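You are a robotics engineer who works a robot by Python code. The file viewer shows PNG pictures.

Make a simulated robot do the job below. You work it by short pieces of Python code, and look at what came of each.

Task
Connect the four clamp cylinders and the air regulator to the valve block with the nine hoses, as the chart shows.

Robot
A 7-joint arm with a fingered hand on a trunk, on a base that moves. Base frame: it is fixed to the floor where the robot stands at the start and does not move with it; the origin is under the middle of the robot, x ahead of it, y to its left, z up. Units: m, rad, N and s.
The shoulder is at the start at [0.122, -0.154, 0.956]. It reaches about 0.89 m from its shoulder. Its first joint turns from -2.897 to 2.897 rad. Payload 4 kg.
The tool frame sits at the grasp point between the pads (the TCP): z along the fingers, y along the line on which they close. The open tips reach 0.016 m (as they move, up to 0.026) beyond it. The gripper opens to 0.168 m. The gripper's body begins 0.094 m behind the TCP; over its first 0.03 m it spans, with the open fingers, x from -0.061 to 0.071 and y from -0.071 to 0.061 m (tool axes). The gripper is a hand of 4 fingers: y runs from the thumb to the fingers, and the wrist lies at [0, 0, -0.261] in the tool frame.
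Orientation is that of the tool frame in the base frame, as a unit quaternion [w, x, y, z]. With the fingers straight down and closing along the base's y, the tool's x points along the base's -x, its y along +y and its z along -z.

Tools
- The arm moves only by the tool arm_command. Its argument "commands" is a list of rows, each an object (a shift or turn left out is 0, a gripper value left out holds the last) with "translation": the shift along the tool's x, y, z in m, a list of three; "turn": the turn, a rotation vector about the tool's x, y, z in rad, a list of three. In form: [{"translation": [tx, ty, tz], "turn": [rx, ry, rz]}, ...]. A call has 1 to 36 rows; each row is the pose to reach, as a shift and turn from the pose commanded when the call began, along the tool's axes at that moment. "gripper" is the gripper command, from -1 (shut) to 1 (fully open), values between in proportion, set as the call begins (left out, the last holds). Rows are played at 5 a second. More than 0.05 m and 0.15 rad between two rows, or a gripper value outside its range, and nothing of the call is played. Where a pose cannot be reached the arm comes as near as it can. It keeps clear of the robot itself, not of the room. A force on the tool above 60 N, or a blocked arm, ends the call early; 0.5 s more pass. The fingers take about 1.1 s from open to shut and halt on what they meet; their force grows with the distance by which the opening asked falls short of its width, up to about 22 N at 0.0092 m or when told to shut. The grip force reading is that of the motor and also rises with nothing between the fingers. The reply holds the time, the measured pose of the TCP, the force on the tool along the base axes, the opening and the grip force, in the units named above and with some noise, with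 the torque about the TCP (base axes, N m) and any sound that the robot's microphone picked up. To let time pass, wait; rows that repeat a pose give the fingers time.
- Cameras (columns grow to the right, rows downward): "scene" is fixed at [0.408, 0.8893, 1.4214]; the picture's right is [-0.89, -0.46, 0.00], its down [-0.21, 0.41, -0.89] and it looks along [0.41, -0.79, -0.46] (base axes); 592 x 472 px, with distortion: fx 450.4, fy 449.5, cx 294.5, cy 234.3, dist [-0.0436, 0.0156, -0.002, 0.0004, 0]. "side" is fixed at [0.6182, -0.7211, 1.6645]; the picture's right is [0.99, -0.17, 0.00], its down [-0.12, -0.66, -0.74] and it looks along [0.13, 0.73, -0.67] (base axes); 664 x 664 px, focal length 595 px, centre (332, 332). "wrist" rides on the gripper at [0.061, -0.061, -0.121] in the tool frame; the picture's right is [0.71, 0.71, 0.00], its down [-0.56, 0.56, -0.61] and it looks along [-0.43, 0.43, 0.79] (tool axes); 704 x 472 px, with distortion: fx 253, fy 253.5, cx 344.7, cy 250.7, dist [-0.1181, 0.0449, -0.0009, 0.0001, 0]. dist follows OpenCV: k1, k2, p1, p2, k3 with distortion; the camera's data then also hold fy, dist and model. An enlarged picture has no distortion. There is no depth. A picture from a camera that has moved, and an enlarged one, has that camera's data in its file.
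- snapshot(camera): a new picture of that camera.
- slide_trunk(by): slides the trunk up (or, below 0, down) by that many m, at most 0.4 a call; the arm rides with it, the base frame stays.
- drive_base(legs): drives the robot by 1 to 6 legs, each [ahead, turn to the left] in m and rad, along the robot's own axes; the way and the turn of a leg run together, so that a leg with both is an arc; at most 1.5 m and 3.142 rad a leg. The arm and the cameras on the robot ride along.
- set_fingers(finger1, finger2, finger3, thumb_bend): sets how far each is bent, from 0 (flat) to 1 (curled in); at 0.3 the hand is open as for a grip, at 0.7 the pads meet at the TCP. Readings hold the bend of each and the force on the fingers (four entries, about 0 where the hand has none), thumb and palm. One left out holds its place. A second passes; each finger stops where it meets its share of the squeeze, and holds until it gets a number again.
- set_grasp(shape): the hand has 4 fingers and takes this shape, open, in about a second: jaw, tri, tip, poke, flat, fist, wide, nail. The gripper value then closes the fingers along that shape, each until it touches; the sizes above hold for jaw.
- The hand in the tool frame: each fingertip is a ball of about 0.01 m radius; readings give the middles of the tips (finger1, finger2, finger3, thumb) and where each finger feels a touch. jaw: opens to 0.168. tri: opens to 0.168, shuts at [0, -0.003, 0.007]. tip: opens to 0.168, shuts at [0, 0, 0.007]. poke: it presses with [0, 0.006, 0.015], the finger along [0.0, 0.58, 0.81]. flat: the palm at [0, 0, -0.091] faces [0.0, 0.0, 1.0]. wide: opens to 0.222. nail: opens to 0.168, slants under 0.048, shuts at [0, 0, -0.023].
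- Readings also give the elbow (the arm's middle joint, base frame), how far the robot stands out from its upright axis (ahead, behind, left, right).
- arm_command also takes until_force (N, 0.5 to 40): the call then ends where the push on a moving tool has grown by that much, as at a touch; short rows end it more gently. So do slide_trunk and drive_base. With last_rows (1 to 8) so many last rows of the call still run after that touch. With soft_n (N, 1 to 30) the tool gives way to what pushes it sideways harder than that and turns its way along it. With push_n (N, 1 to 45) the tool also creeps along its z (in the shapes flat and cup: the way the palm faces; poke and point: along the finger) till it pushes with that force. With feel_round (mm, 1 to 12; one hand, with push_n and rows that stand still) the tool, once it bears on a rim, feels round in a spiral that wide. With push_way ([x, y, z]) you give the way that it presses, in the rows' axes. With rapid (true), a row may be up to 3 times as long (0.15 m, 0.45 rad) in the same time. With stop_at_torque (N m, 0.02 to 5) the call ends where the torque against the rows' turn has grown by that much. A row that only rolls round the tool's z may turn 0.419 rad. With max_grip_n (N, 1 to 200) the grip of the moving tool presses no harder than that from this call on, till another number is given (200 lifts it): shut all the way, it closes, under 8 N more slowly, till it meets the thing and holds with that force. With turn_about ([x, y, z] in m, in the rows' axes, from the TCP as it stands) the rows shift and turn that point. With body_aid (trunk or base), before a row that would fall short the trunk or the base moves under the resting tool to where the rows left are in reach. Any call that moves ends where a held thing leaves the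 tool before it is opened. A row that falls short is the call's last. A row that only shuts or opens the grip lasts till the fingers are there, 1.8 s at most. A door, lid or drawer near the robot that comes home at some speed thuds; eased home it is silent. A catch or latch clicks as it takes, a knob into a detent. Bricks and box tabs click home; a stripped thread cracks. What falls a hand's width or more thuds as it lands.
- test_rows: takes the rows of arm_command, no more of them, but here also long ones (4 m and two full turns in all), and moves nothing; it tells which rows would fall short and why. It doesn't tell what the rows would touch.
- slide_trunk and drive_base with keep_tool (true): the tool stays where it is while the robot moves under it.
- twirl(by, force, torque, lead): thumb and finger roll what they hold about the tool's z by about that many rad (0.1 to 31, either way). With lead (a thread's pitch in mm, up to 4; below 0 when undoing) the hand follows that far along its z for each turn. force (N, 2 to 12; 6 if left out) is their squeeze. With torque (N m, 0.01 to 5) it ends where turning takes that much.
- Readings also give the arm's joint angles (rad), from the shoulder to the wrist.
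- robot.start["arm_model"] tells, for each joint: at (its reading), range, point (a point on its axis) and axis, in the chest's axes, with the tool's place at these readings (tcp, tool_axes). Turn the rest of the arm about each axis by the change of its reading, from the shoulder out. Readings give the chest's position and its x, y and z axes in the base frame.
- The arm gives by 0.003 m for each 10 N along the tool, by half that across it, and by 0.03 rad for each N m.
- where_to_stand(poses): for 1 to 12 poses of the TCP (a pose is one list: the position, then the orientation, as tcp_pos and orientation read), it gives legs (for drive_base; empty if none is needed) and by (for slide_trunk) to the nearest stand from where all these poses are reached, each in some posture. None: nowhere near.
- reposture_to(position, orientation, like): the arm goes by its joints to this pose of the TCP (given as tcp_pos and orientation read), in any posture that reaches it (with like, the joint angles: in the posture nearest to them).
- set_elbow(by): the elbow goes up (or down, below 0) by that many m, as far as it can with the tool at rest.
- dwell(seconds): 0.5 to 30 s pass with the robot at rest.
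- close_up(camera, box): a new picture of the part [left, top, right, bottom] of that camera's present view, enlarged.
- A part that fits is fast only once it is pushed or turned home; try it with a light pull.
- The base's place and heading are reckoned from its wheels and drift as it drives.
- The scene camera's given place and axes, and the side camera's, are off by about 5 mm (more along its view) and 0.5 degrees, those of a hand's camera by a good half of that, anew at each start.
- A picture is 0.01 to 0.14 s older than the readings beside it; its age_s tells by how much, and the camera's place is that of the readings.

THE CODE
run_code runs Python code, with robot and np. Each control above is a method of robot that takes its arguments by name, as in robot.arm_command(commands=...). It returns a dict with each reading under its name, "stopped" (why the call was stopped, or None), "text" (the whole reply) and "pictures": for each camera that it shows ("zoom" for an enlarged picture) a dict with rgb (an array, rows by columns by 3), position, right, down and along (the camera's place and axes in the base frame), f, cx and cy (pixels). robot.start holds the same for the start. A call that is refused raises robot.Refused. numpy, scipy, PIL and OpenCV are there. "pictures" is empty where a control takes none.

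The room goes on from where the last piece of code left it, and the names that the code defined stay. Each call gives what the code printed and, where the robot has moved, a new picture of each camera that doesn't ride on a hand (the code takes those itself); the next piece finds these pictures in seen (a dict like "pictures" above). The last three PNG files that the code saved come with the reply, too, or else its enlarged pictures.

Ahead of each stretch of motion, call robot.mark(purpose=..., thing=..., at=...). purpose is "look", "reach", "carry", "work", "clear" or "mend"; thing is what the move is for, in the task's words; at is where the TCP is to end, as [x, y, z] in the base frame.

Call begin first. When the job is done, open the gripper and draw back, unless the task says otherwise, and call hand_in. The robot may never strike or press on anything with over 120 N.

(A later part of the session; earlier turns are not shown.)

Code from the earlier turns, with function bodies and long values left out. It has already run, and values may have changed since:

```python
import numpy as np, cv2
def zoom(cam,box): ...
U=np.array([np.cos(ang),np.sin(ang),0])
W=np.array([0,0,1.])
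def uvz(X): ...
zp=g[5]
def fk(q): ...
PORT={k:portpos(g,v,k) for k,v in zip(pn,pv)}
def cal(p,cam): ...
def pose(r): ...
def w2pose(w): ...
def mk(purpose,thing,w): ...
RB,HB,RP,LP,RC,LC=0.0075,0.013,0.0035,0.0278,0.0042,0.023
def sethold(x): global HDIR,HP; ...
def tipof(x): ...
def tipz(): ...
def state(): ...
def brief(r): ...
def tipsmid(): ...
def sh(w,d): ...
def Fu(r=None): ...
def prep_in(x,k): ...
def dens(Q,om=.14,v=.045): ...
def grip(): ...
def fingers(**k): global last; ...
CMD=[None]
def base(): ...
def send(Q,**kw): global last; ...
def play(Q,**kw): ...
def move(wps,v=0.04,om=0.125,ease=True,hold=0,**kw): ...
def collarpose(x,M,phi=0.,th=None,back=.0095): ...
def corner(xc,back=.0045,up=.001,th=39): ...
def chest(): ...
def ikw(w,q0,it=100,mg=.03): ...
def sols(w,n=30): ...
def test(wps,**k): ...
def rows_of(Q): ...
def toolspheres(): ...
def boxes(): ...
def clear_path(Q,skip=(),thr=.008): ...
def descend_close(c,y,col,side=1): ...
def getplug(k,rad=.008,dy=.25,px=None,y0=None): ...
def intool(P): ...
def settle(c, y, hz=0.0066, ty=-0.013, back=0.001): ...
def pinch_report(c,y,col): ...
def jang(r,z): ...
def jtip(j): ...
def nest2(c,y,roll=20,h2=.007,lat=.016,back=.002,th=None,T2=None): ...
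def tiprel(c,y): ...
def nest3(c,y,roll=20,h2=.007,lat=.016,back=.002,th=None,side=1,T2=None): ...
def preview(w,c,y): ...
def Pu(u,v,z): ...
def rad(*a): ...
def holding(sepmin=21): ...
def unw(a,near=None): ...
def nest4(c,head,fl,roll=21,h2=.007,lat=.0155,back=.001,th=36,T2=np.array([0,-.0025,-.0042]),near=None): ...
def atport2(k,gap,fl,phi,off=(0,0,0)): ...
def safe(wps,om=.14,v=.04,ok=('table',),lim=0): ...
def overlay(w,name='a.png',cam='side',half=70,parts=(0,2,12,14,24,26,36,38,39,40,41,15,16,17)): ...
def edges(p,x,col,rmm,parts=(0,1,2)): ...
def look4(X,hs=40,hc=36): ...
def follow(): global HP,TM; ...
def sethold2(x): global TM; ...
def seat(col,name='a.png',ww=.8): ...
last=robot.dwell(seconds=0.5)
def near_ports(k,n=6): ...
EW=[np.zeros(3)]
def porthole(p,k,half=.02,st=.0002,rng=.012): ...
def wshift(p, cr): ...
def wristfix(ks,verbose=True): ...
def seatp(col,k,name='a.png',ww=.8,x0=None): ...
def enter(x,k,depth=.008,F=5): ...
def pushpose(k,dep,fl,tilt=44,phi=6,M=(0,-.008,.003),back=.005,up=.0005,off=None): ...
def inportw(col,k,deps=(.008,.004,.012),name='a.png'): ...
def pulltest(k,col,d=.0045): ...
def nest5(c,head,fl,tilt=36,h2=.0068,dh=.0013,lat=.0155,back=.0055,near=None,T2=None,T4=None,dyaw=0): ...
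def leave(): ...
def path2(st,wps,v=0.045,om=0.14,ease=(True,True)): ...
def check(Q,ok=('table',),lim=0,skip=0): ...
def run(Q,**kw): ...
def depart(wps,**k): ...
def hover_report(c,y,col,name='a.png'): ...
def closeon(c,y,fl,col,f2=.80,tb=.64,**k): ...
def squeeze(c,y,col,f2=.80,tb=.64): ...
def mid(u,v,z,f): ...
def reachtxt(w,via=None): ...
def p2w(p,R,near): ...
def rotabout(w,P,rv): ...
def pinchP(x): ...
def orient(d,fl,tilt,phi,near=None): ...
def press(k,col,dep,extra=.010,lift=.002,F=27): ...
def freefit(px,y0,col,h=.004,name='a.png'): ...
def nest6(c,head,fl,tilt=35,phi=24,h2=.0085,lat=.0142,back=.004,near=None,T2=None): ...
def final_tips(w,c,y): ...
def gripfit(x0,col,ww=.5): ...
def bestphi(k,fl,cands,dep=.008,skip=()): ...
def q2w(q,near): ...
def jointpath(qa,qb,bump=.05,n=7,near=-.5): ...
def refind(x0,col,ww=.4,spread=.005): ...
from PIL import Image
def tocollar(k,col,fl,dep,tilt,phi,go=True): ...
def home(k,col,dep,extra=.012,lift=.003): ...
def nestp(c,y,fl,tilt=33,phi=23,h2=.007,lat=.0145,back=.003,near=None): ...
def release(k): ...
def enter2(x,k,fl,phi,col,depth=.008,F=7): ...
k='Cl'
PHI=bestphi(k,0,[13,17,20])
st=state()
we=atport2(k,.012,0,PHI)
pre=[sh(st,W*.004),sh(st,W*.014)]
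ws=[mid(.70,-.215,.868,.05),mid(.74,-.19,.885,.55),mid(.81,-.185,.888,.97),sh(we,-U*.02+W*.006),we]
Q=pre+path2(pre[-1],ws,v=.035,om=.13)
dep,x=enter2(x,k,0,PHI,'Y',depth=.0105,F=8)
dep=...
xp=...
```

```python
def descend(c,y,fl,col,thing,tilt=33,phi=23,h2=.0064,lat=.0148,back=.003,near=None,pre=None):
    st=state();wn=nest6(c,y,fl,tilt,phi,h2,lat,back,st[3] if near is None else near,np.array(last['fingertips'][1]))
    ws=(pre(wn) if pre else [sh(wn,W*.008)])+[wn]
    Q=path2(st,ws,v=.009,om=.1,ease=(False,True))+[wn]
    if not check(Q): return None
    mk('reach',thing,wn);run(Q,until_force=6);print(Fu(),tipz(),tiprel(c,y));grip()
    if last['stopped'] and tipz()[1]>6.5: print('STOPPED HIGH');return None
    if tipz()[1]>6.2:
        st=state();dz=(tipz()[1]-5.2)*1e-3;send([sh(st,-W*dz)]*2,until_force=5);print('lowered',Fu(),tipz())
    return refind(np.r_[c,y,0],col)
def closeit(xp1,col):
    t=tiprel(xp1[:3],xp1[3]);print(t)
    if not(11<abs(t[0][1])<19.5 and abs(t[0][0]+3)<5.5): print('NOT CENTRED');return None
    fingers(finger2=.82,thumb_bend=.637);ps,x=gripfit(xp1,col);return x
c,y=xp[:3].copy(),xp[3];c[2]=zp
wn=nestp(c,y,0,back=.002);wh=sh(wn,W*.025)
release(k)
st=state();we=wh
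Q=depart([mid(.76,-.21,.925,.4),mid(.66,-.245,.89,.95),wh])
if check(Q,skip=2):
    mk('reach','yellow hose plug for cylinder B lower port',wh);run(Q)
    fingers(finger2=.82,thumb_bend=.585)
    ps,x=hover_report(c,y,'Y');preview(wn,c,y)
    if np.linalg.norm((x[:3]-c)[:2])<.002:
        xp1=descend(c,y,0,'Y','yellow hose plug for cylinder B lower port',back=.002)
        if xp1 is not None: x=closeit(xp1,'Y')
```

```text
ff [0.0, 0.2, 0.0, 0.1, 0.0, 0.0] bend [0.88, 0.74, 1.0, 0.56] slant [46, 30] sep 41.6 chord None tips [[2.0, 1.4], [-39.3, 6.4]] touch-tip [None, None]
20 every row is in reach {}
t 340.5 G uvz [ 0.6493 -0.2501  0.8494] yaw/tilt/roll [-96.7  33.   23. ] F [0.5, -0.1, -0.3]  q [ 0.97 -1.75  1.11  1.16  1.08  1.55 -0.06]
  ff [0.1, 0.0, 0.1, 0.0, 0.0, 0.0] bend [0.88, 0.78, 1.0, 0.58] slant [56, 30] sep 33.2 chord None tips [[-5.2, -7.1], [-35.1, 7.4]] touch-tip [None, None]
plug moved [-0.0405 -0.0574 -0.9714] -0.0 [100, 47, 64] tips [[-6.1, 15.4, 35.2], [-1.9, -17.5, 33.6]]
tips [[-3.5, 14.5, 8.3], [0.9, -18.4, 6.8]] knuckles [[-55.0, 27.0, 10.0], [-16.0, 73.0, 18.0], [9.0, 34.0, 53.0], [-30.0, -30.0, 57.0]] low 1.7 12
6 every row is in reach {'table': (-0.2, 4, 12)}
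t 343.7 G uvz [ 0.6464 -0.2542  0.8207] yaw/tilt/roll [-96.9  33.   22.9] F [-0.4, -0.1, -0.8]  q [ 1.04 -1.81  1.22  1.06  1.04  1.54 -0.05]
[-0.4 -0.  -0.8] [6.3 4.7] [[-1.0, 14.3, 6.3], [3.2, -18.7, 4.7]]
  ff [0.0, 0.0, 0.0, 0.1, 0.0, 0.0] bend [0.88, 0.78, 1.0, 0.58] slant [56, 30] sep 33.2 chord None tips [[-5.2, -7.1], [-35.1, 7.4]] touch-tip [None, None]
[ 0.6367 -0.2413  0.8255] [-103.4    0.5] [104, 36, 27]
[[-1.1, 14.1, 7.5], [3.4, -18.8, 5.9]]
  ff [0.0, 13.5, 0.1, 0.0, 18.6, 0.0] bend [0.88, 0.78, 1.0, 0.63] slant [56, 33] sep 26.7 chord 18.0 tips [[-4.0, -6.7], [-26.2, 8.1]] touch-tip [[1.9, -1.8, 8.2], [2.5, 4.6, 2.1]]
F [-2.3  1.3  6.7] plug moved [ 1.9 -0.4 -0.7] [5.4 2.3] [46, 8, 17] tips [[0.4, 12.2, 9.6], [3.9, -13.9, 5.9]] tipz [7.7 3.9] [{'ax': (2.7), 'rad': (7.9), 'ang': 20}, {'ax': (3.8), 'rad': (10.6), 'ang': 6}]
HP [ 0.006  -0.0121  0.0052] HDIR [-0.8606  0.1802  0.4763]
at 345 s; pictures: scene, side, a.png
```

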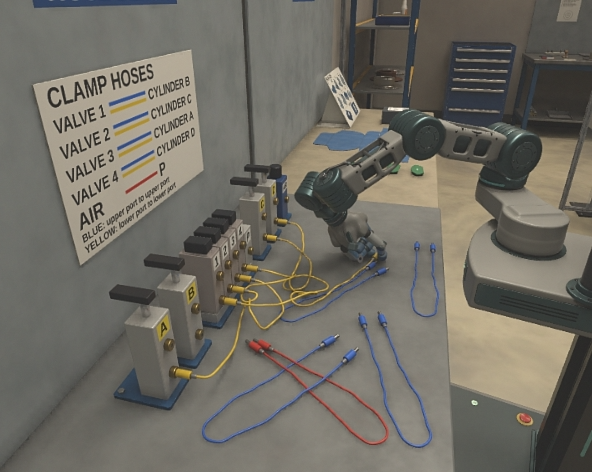

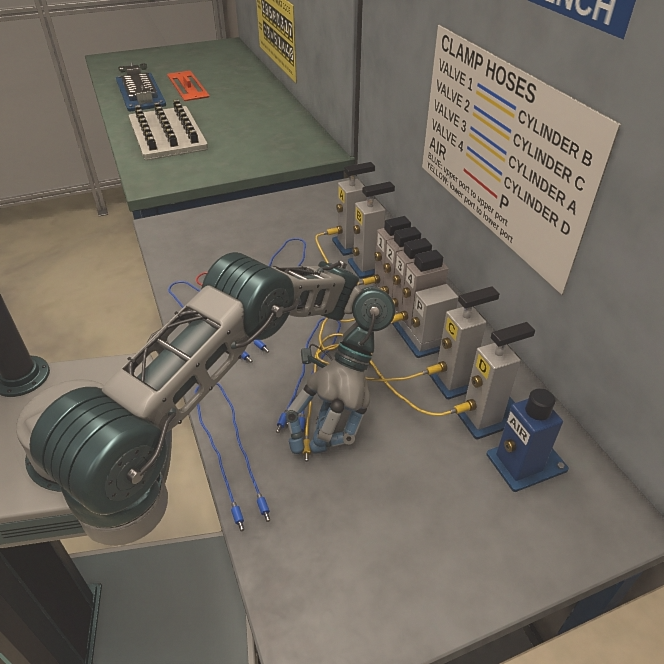

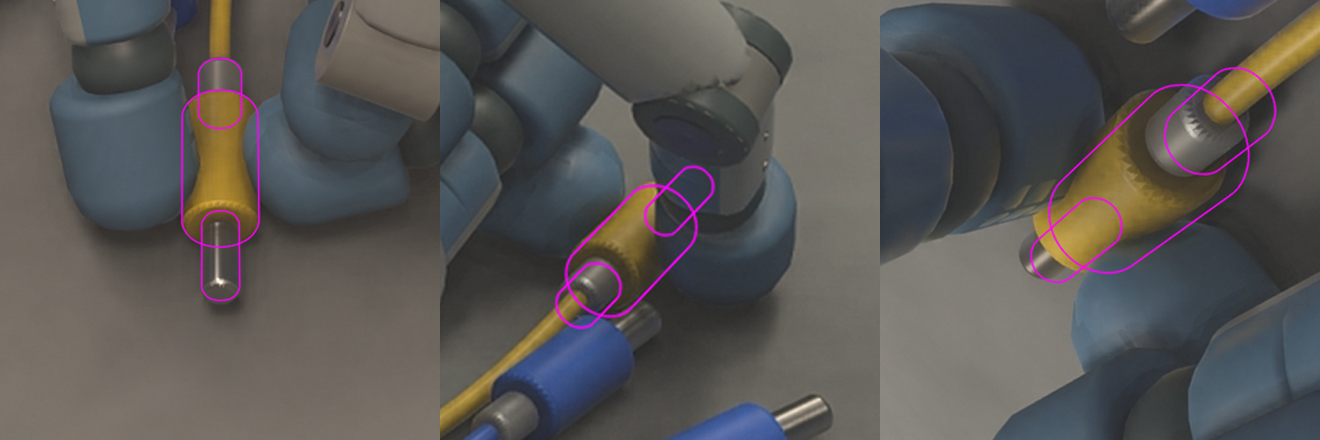

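```python
k='Bl';bestphi(k,0,[-14,-8,0,8,14,18])
st=state()
for ph in (-14,-8,0,8,14,18):
    we=atport2(k,-.012,0,ph);S=sols(we,20);print(ph,len(S),S[np.argmin(abs(S[:,3]-1.2))].round(2) if len(S) else '')
```

```text
-14 [-4.9 25.9] {'B': (0.8, 26), 'port Bu': (-9.7, 26)}
-8 [-2.2 27.4] {'B': (0.8, 26), 'port Bu': (-9.7, 26)}
0 [ 1.6 29. ] {'B': (0.8, 26), 'port Bu': (-9.7, 26)}
8 [ 5.5 30. ] {'B': (0.8, 26), 'port Bu': (-4.7, 26)}
14 [ 8.6 30.4] {'B': (0.8, 26), 'port Bu': (0.3, 26)}
18 [10.6 30.6] {'B': (0.8, 26), 'port Bu': (3.6, 26)}
-14 14 [-0.25 -0.89  0.94  1.2   0.38  0.57 -0.69]
-8 17 [-0.39 -0.76  0.96  1.17  0.47  0.63 -0.78]
0 15 [-1.18  0.25  0.95  1.2   0.48  0.61 -1.03]
8 17 [-0.91 -0.19  1.07  1.    0.73  0.74 -1.13]
14 7 [-1.07 -0.03  1.26  0.66  0.96  0.85 -1.42]
18 0
at 345 s; pictures: none, as the robot has not moved
```

```python
PHI=13;we=atport2(k,.013,0,PHI)
pre=[sh(st,W*.004),sh(st,W*.014)]
ws=[mid(.655,-.235,.88,.03),mid(.67,-.10,.915,.45),mid(.72,.05,.91,1.1),mid(.785,.135,.90,1.3)]
for w in ws: w[4]=st[4]
ws[1][5]=np.radians(16);ws[2][5]=ws[3][5]=np.radians(8)
Q=pre+path2(pre[-1],ws,v=.035,om=.13)
Q2=path2(ws[-1],[mid(.84,.215,.89,1.15),sh(we,-U*.02+W*.006),we],v=.02,om=.1)
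if check(Q+Q2,skip=2):
    mk('carry','yellow hose plug to cylinder B lower port',ws[-1])
    run(Q);grip()
    z_=zoom('side',(275,225,415,395));Image.fromarray(z_['rgb']).resize((1050,1275),Image.LANCZOS).save('/tmp/s.png')
    pW=robot.snapshot(camera='wrist')['pictures']['wrist'];Image.fromarray(pW['rgb']).resize((1408,944),Image.LANCZOS).save('/tmp/w.png')
```

```text
36 every row is in reach {}
t 350.5 G uvz [0.7855 0.1345 0.8989] yaw/tilt/roll [39.6 32.7  8.1] F [0.6, -0.3, 0.3]  q [ 0.45 -1.84  0.78  1.48  0.52  0.45 -1.18]
  ff [0.0, 15.2, 0.0, 0.1, 14.0, 0.0] bend [0.88, 0.76, 1.0, 0.63] slant [53, 36] sep 26.2 chord 12.2 tips [[0.9, -4.4], [-22.8, 6.7]] touch-tip [[2.1, -3.9, 9.4], [1.8, 7.7, 0.0]]
at 351 s; pictures: scene, side, s.png, w.png
```

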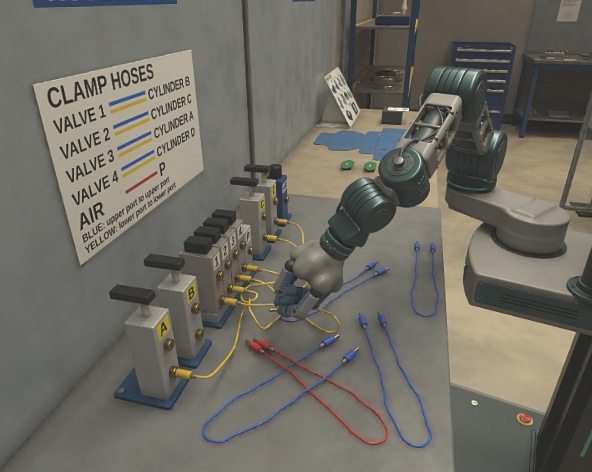

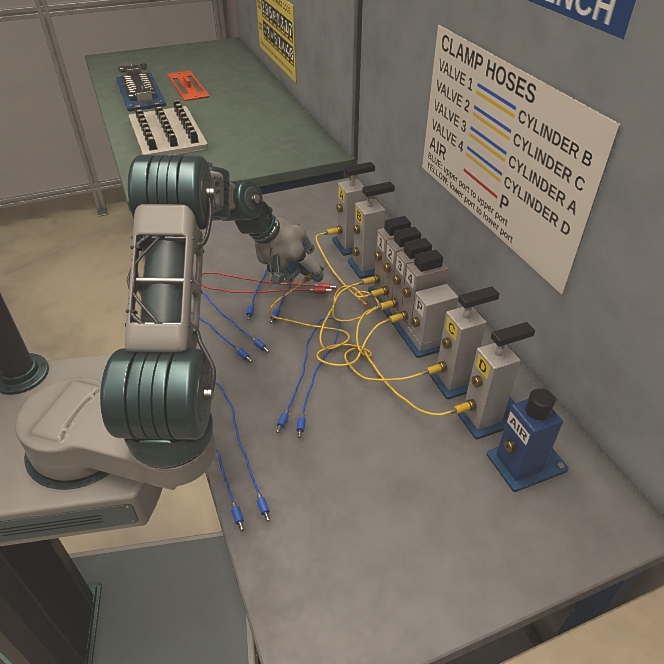

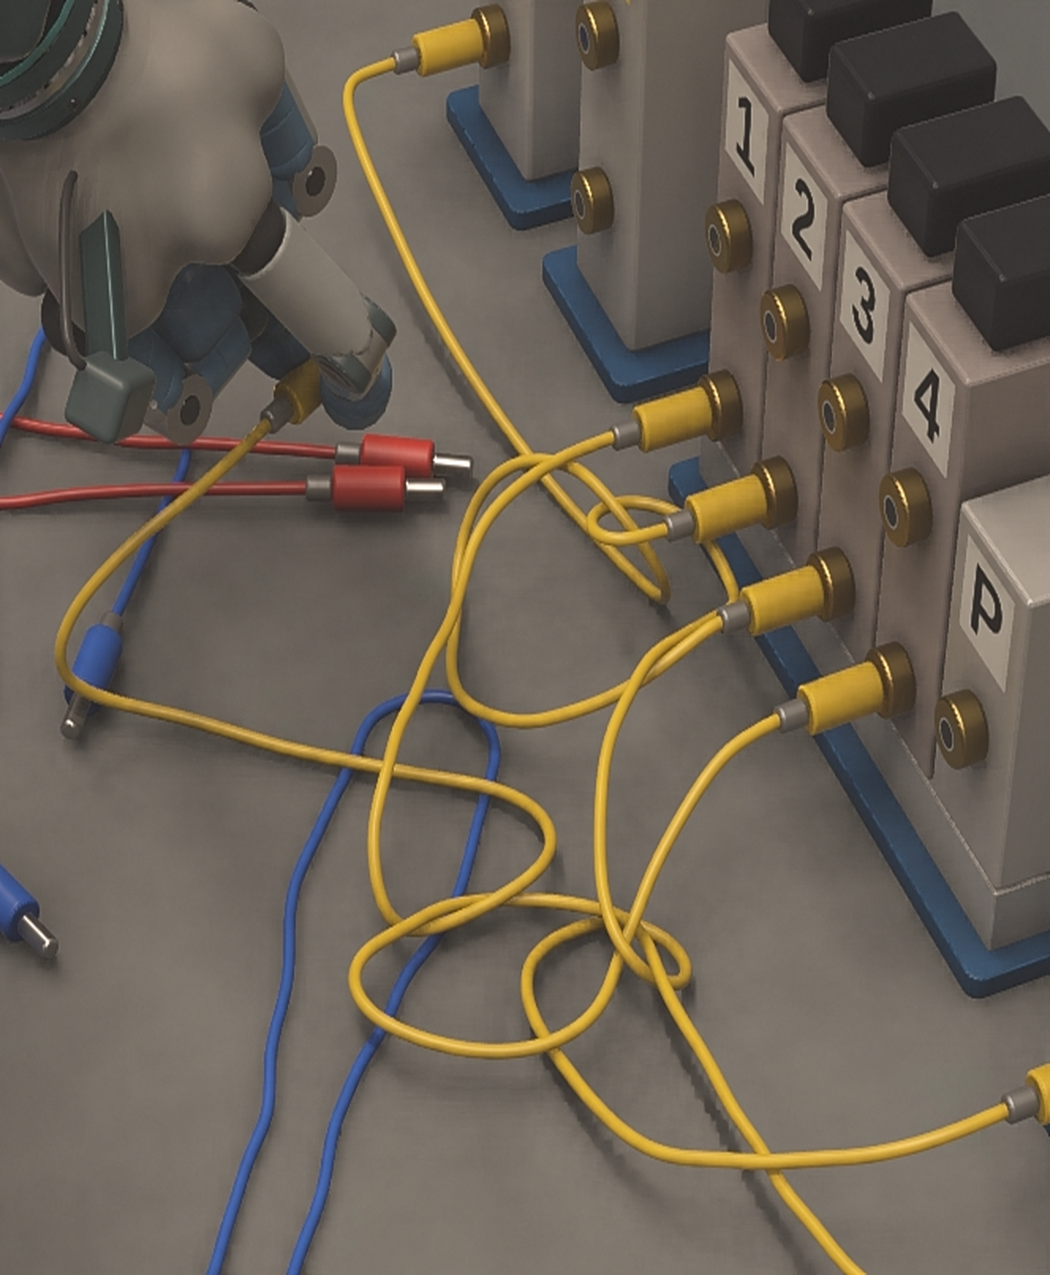

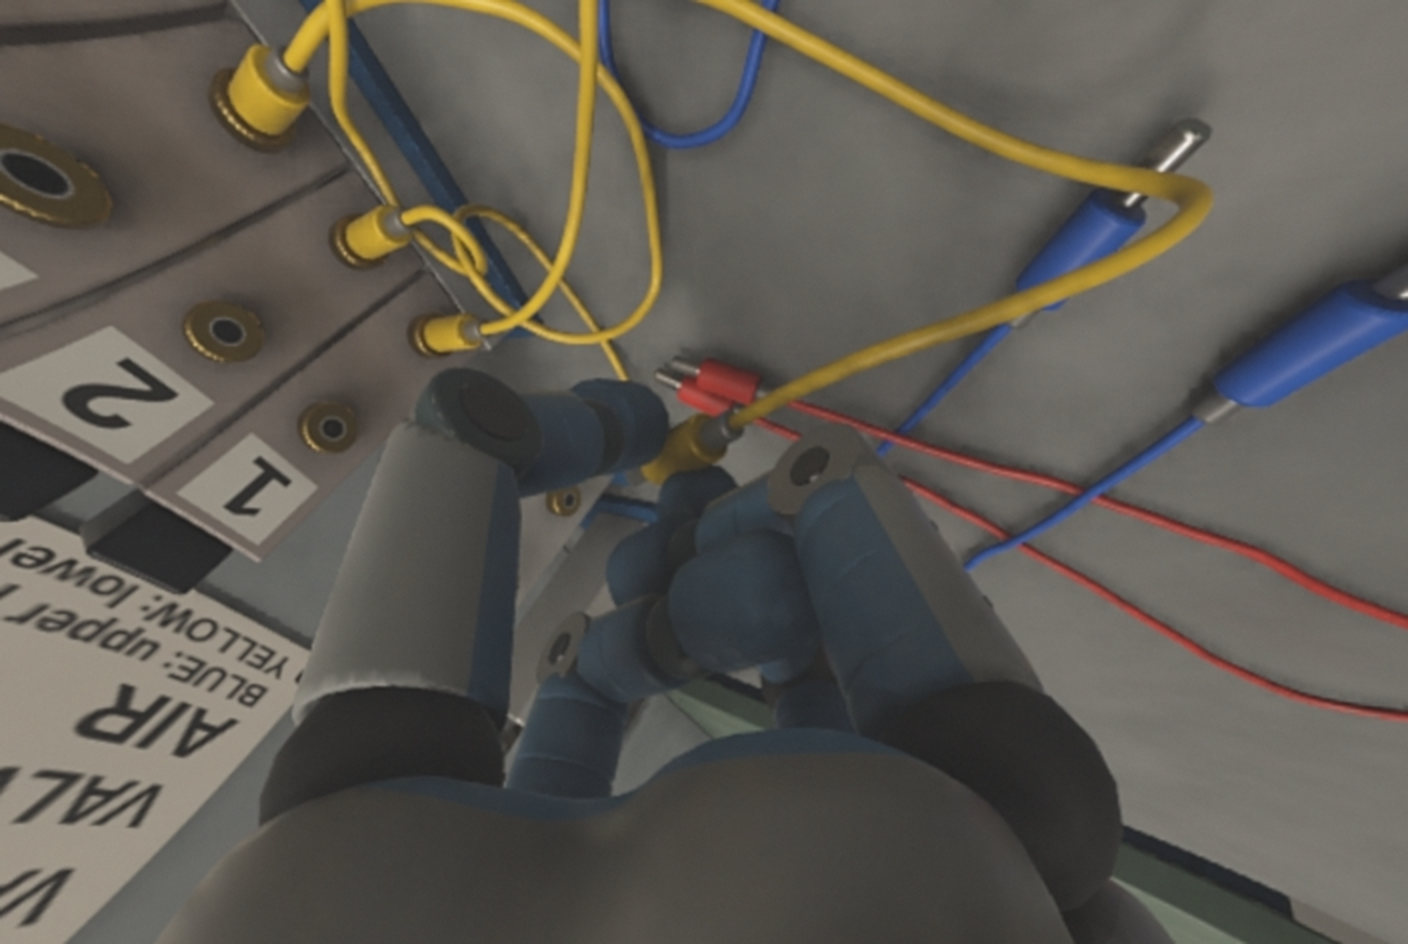

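```python
mk('carry','yellow hose plug to cylinder B lower port',we)
run(Q2);grip()
if holding(): ps,x=seatp('Y',k)
```

```text
t 353.2 G uvz [0.8874 0.2138 0.8716] yaw/tilt/roll [ 8.  30.6 12.7] F [-0.6, 0.2, -0.5]  q [-0.63 -0.64  1.22  0.75  1.    0.88 -1.28]
  ff [0.1, 14.9, 0.0, 0.0, 13.8, 0.0] bend [0.88, 0.76, 1.0, 0.63] slant [53, 36] sep 25.9 chord 14.2 tips [[0.7, -4.3], [-22.8, 6.7]] touch-tip [[2.3, -2.8, 9.6], [1.2, 6.7, 0.4]]
ports ['Bl', '1u'] resid [0. 0.] hand error uvz [-0.2 -0.1 -1.8] deg [0.02 0.02 0.  ]
[34, 2, 56] depth/left/up [-12.4  -1.6   0.3] yaw/pitch [-7.1  2.8]
at 353 s; pictures: scene, side, a.png
```

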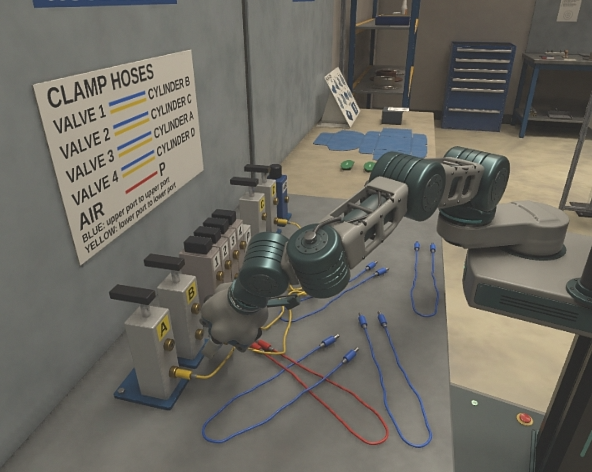

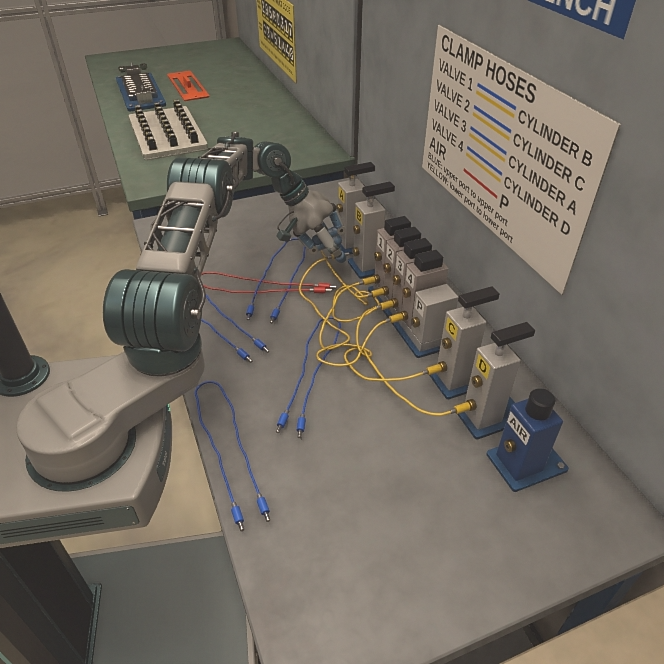

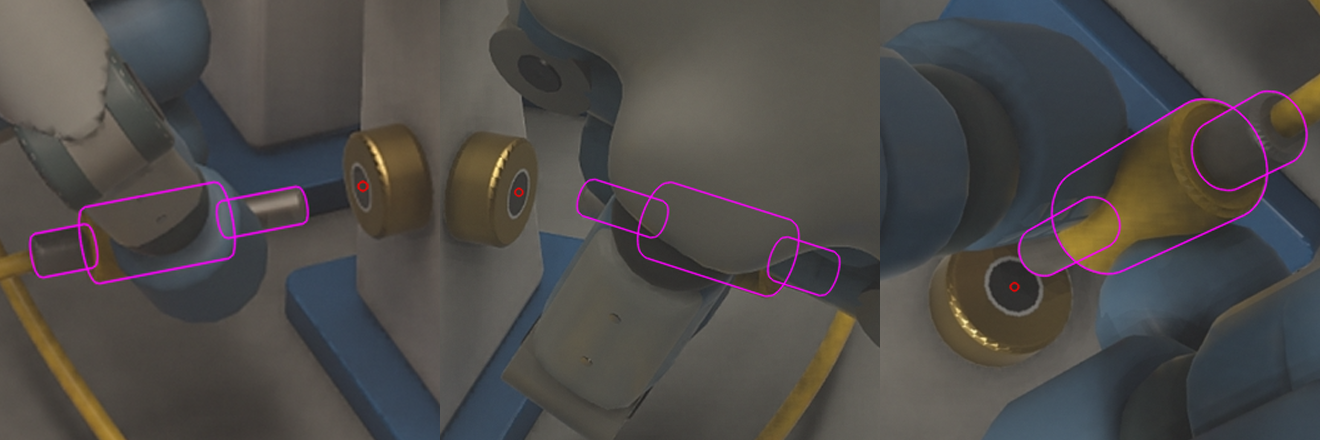

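```python
sethold2(np.r_[x[:3]-EW[0],x[3:]]);print(HP,HDIR)
def entpose(k,fl,phi,depth,dtilt=0,fy=1.):
    st=state();w0=atport2(k,0,fl,phi,off=-EW[0]);w0[3]=unw(w0[3],st[3])
    wm=w0.copy();wm[3]=st[3]+(w0[3]-st[3])*fy;wm[4]+=np.radians(dtilt)*(-1)**fl
    p_,R_=w2pose(wm);wm[:3]+=PORT[k]-EW[0]-(p_+R_@(HP+HDIR*LP));return sh(wm,U*depth)
for ph in (13,15,17):
  for dt in (2,4):
    w=entpose(k,0,ph,.008,dt,.9);print(ph,dt,np.degrees(w[3:6]).round(1),clear_path([sh(w,EW[0])],thr=.005,skip=('port '+k,)),reachtxt(w)[:60])
```

```text
[ 0.0054 -0.0096  0.0055] [-0.8828  0.0481  0.4672]
13 2 [14.6 29.8 13. ] {'B': (3.5, 'row', 0, 'part', 26), 'port Bu': (0.2, 'row', 0, 'part', 26)} every row is in reach
13 4 [14.6 31.8 13. ] {'port Bu': (1.1, 'row', 0, 'part', 26)} every row is in reach
15 2 [15.4 29.7 15. ] {'B': (3.5, 'row', 0, 'part', 26), 'port Bu': (1.7, 'row', 0, 'part', 26)} every row is in reach
15 4 [15.4 31.7 15. ] {'port Bu': (2.5, 'row', 0, 'part', 26)} every row is in reach
17 2 [16.3 29.6 17. ] {'B': (3.4, 'row', 0, 'part', 26), 'port Bu': (3.3, 'row', 0, 'part', 26)} every row is in reach
17 4 [16.3 31.6 17. ] {'port Bu': (4.0, 'row', 0, 'part', 26)} every row is in reach
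at 353 s; pictures: scene, side
```

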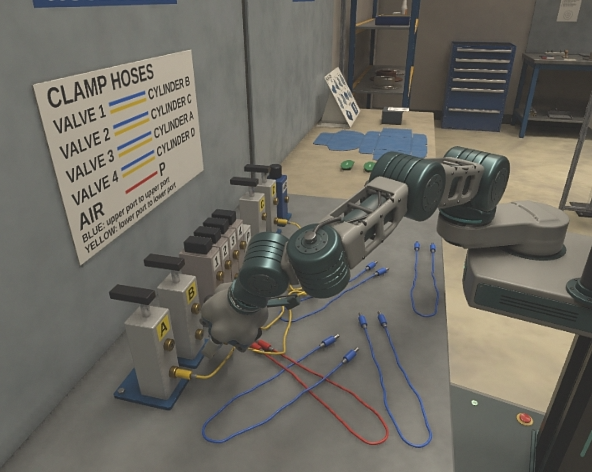

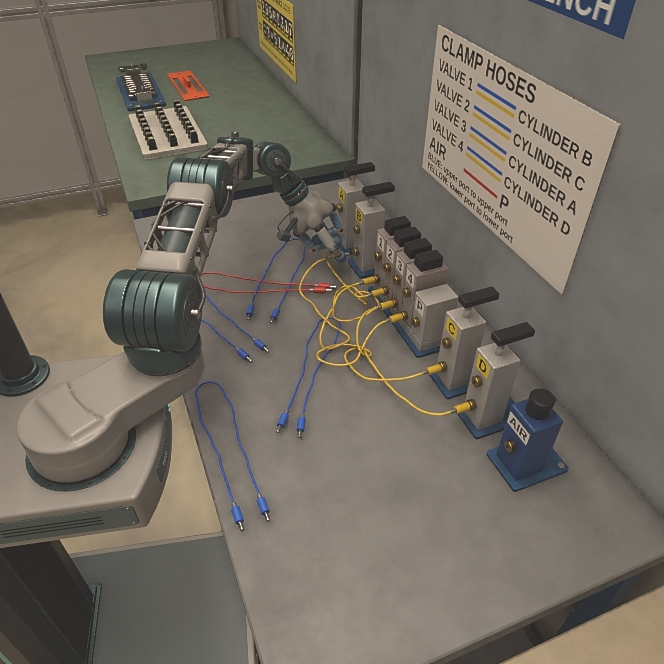

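```python
def enter3(k,fl,phi,col,depth=.0105,dtilt=0,fy=.8,F=8):
    wm=entpose(k,fl,phi,0,dtilt,fy)
    Q=[sh(wm,-U*.007),sh(wm,-U*.0035)]+[sh(wm,U*d_) for d_ in np.arange(-.0005,depth+.0029,.003).clip(None,depth)]
    if not check(Q,ok=('table','port '+k),lim=-2.5): return None,None
    mk('work',f'hose plug into port {k}',Q[-1])
    send(Q,until_force=F);brief(last);grip();print(Fu())
    ps,x=inportw(col,k);return uvz(tipof(x)-PORT[k])[0],x
PHI=15
dep,x=enter3(k,0,PHI,'Y',.010,2.5,.85)
```

```text
7 every row is in reach {'port Bu': (1.1, 6, 26), 'B': (1.6, 6, 26), 'port Bl': (3.3, 6, 36)}
t 354.8 G uvz [0.9041 0.2128 0.8701] yaw/tilt/roll [14.5 29.9 15.3] F [-7.3, -3.5, 1.7]  q [-0.67 -0.56  1.23  0.74  0.96  0.85 -1.38]
  ff [0.0, 15.0, 0.1, 0.0, 15.8, 0.0] bend [0.88, 0.76, 1.0, 0.63] slant [53, 36] sep 25.9 chord 13.2 tips [[0.7, -4.3], [-22.8, 6.7]] touch-tip [[2.2, -2.9, 9.8], [1.4, 7.5, 0.3]]
[-7.9 -1.9  1.7]
ports ['1u'] resid [0.] hand error uvz [-0.3 -0.3 -0.3] deg [ 0.01 -0.   -0.01]
[22, 7, 57] depth/left/up [ 5.3 -0.4 -0.4] yaw/pitch [-2.9  3. ]
at 355 s; pictures: scene, side, a.png
```

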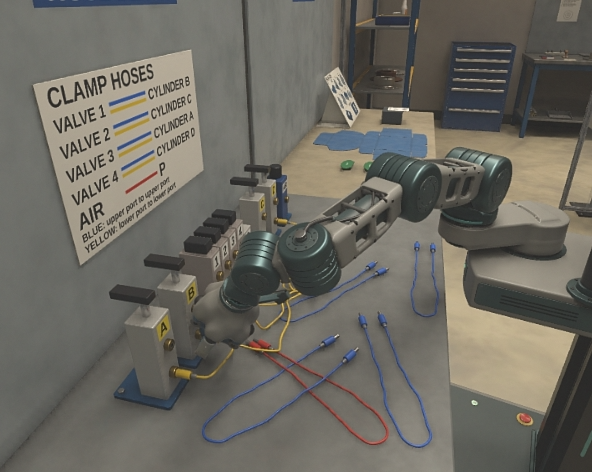

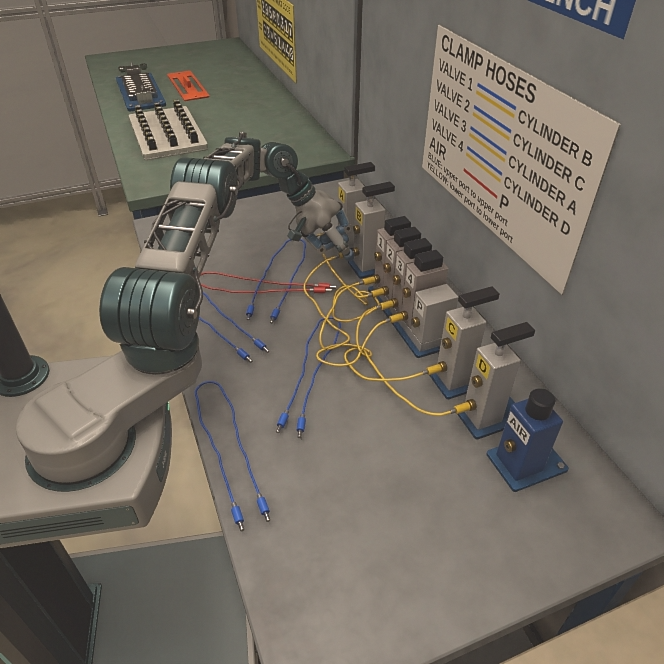

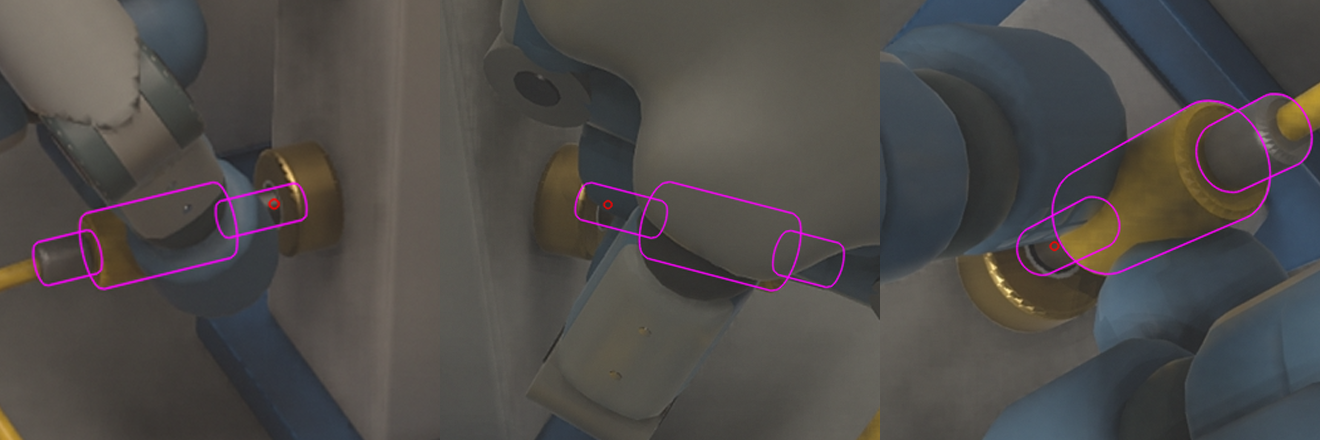

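```python
st=state();print(CMD[0] is not None and uvz(CMD[0][0]-pose(last)[0])*1e3)
send([sh(st,U*.004),sh(st,U*.0055)],until_force=4);brief(last);grip();print(Fu())
ps,x=inportw('Y',k);dep=uvz(tipof(x)-PORT[k])[0]
```

```text
[4.529  0.3388 0.9595]
t 355.6 G uvz [0.906  0.2135 0.8696] yaw/tilt/roll [14.2 29.7 15.2] F [-4.1, -2.5, 1.2]  q [-0.7  -0.52  1.23  0.72  0.97  0.85 -1.4 ]
  ff [0.0, 14.8, 0.0, 0.0, 15.9, 0.0] bend [0.88, 0.76, 1.0, 0.63] slant [53, 37] sep 24.3 chord 14.0 tips [[0.7, -4.3], [-21.2, 6.3]] touch-tip [[2.0, -2.4, 9.0], [0.7, 5.7, 0.4]]
[-4.5 -1.6  1.2]
ports ['1u'] resid [0.] hand error uvz [ 0.1  0.4 -1. ] deg [0.02 0.   0.  ]
[20, 0, 48] depth/left/up [8.  0.1 0.2] yaw/pitch [-2.6  4.8]
at 356 s; pictures: scene, side, a.png
```

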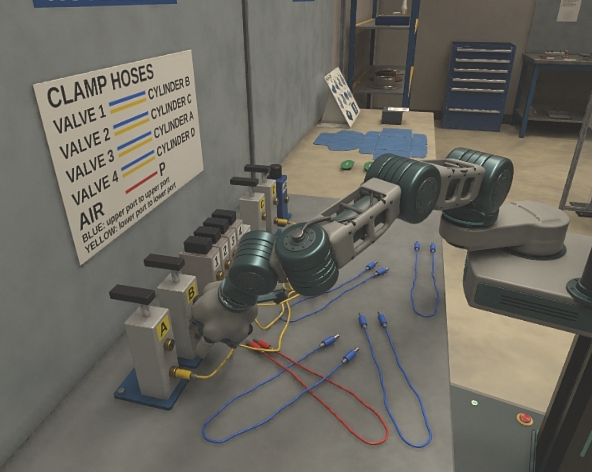

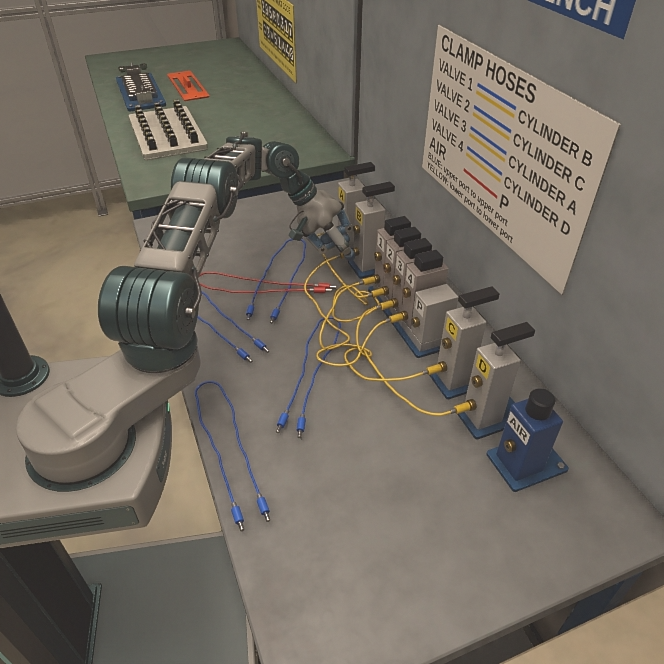

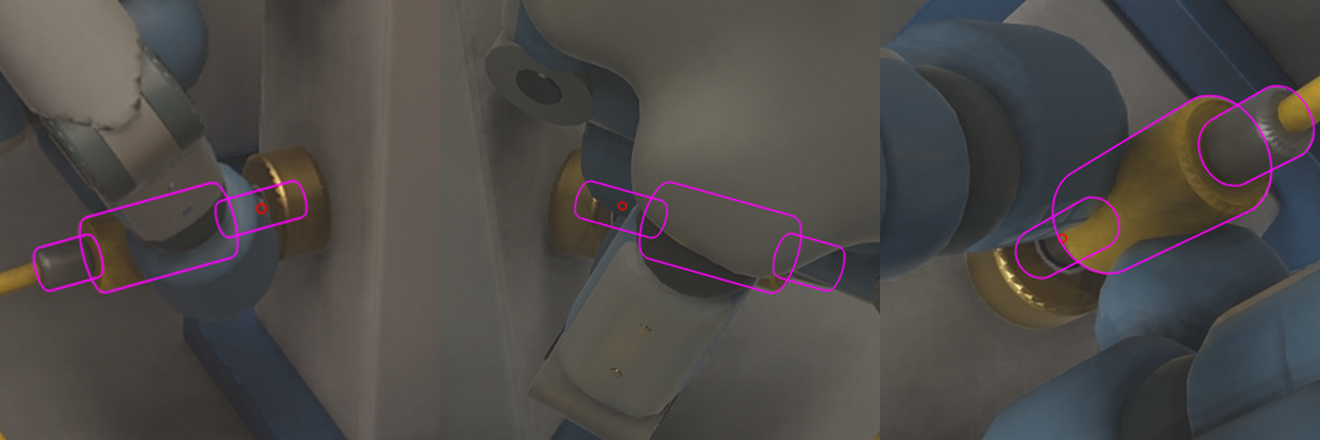

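```python
for t_,p_ in((36,12),(38,10),(38,6)): print(t_,p_,end=' ');wq=tocollar(k,'Y',0,dep,t_,p_,False);print(reachtxt(sh(wq,U*.02))[:80])
def collar_ok():
    t=np.array(last['fingertips']);return holding(18) and tipsmid()[2]<.0245
dep2=tocollar(k,'Y',0,dep,37,10)
if dep2 is not None and collar_ok() and abs(dep2-dep)<.003: home(k,'Y',dep2)
```

```text
36 12 end clearance {}
every row is in reach
38 10 end clearance {}
every row is in reach
38 6 end clearance {}
every row is in reach
end clearance {}
  ff [0.1, 1.2, 0.1, 0.0, 0.0, 0.0] bend [0.88, 0.76, 1.0, 0.6] slant [54, 35] sep 30.4 chord None tips [[0.7, -5.4], [-27.5, 6.0]] touch-tip [[1.6, -6.5, 6.4], None]
ports ['1u'] resid [0.] hand error uvz [ 0.3  0.8 -1.1] deg [0.02 0.01 0.01]
[24, 0, 85] depth/left/up [ 7.7  0.5 -0.1] yaw/pitch [3.2 2.5]
5 every row is in reach {'B': (6.3, 0, 26), 'port Bu': (3.5, 0, 26)}
t 358.3 G uvz [0.8838 0.2143 0.8684] yaw/tilt/roll [11.9 37.1 10.1] F [0.6, -0.1, -0.2]  q [-0.35 -1.02  1.2   0.85  0.95  0.72 -1.14]
[ 0.6 -0.2 -0.2]
  ff [0.0, 12.1, 0.0, 0.0, 14.3, 0.1] bend [0.88, 0.74, 1.0, 0.67] slant [46, 38] sep 19.7 chord 10.2 tips [[2.8, 1.0], [-16.1, 6.5]] touch-tip [[-1.9, -2.8, 7.4], [-1.7, 6.0, 3.1]]
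[-2.  -1.2  0.7]
ports ['1u'] resid [0.] hand error uvz [-0.3 -0.5 -1.3] deg [ 0.04  0.01 -0.01]
[19, 12, 19] depth/left/up [ 6.6  3.2 -1.9] yaw/pitch [ 7. -2.]
[[-20.8, 12.4, 1.3], [-19.1, -7.2, 0.1]] [{'ax': (-14.0), 'rad': (10.6), 'ang': -19}, {'ax': (-15.2), 'rad': (2.7), 'ang': -89}]
t 361.4 G uvz [0.8928 0.2144 0.874 ] yaw/tilt/roll [11.4 36.9 10.5] F [-21.6, -8.6, 2.1]  q [-0.42 -0.93  1.21  0.82  0.96  0.73 -1.18]
  >> ['heard: snap']
  ff [0.1, 8.3, 0.0, 0.0, 20.7, 0.1] bend [0.88, 0.76, 1.0, 0.65] slant [50, 36] sep 20.1 chord 12.6 tips [[-3.1, -2.2], [-20.9, 7.2]] touch-tip [[-3.7, -2.0, 10.2], [-2.8, 3.3, 2.6]]
[-22.9  -3.9   2.1]
ports ['1u'] resid [0.] hand error uvz [-0.2 -0.4  0.1] deg [ 0.   -0.   -0.01]
[16, 20, 29] depth/left/up [14.7  0.4  0.3] yaw/pitch [-0.5  0.6]
[[-20.6, 8.6, 10.2], [-16.9, -10.6, 5.6]]
pull [-1.9 -4.   4.3] [0.0, 0.0, 0.0, 0.0, 0.1, 0.0] stopped in row 5: the held thing left the tool; the commanded pose is now the measured one
ports ['1u'] resid [0.] hand error uvz [-0.6 -1.  -0.3] deg [ 0.02 -0.   -0.02]
[41, 50, 13] depth/left/up [14.5 -0.2  0.7] yaw/pitch [-3.2  3.5]
DONE Bl 8
at 363 s; pictures: scene, side, a.png
```

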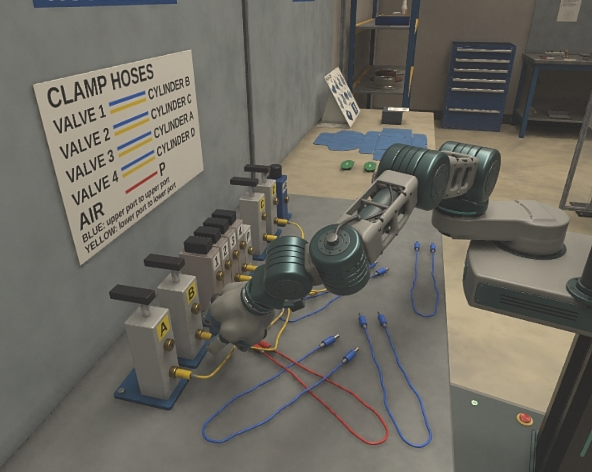

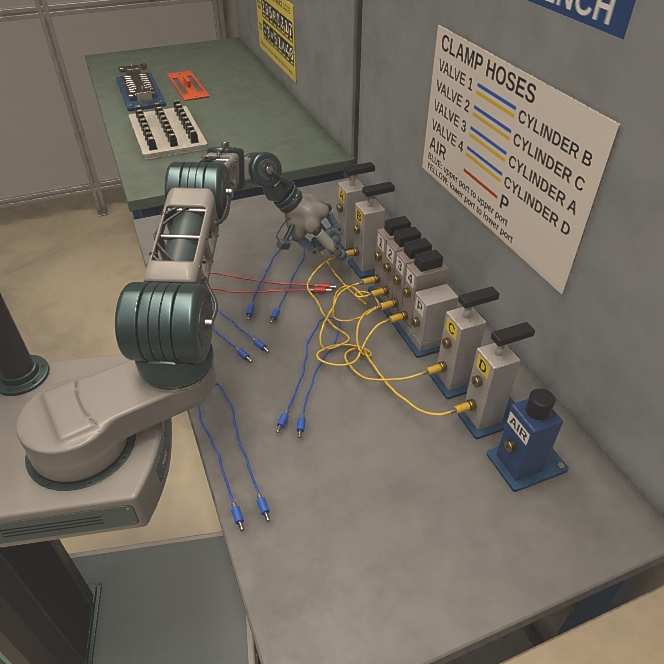

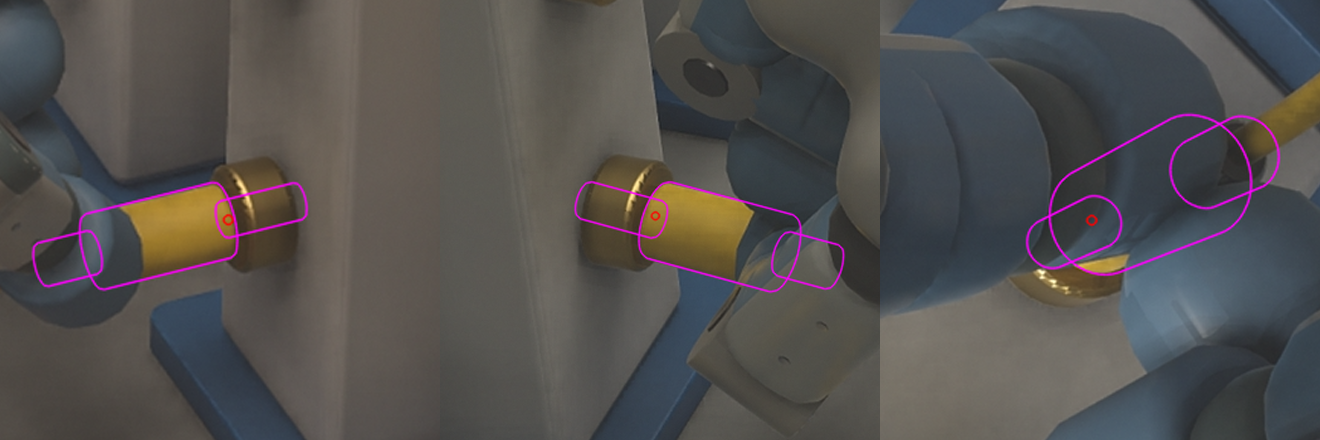

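```python
pS=cal(robot.snapshot(camera='side')['pictures']['side'],'side');pC=cal(robot.snapshot(camera='scene')['pictures']['scene'],'scene')
z_=zoom('side',(205,225,415,405));Image.fromarray(z_['rgb']).resize((1400,1200),Image.LANCZOS).save('/tmp/s.png')
z_=zoom('scene',(190,270,450,460));Image.fromarray(z_['rgb']).resize((1400,1023),Image.LANCZOS).save('/tmp/c.png')
pW=robot.snapshot(camera='wrist')['pictures']['wrist'];Image.fromarray(pW['rgb']).resize((1408,944),Image.LANCZOS).save('/tmp/w.png')
```

```text
at 363 s; pictures: s.png, c.png, w.png
```

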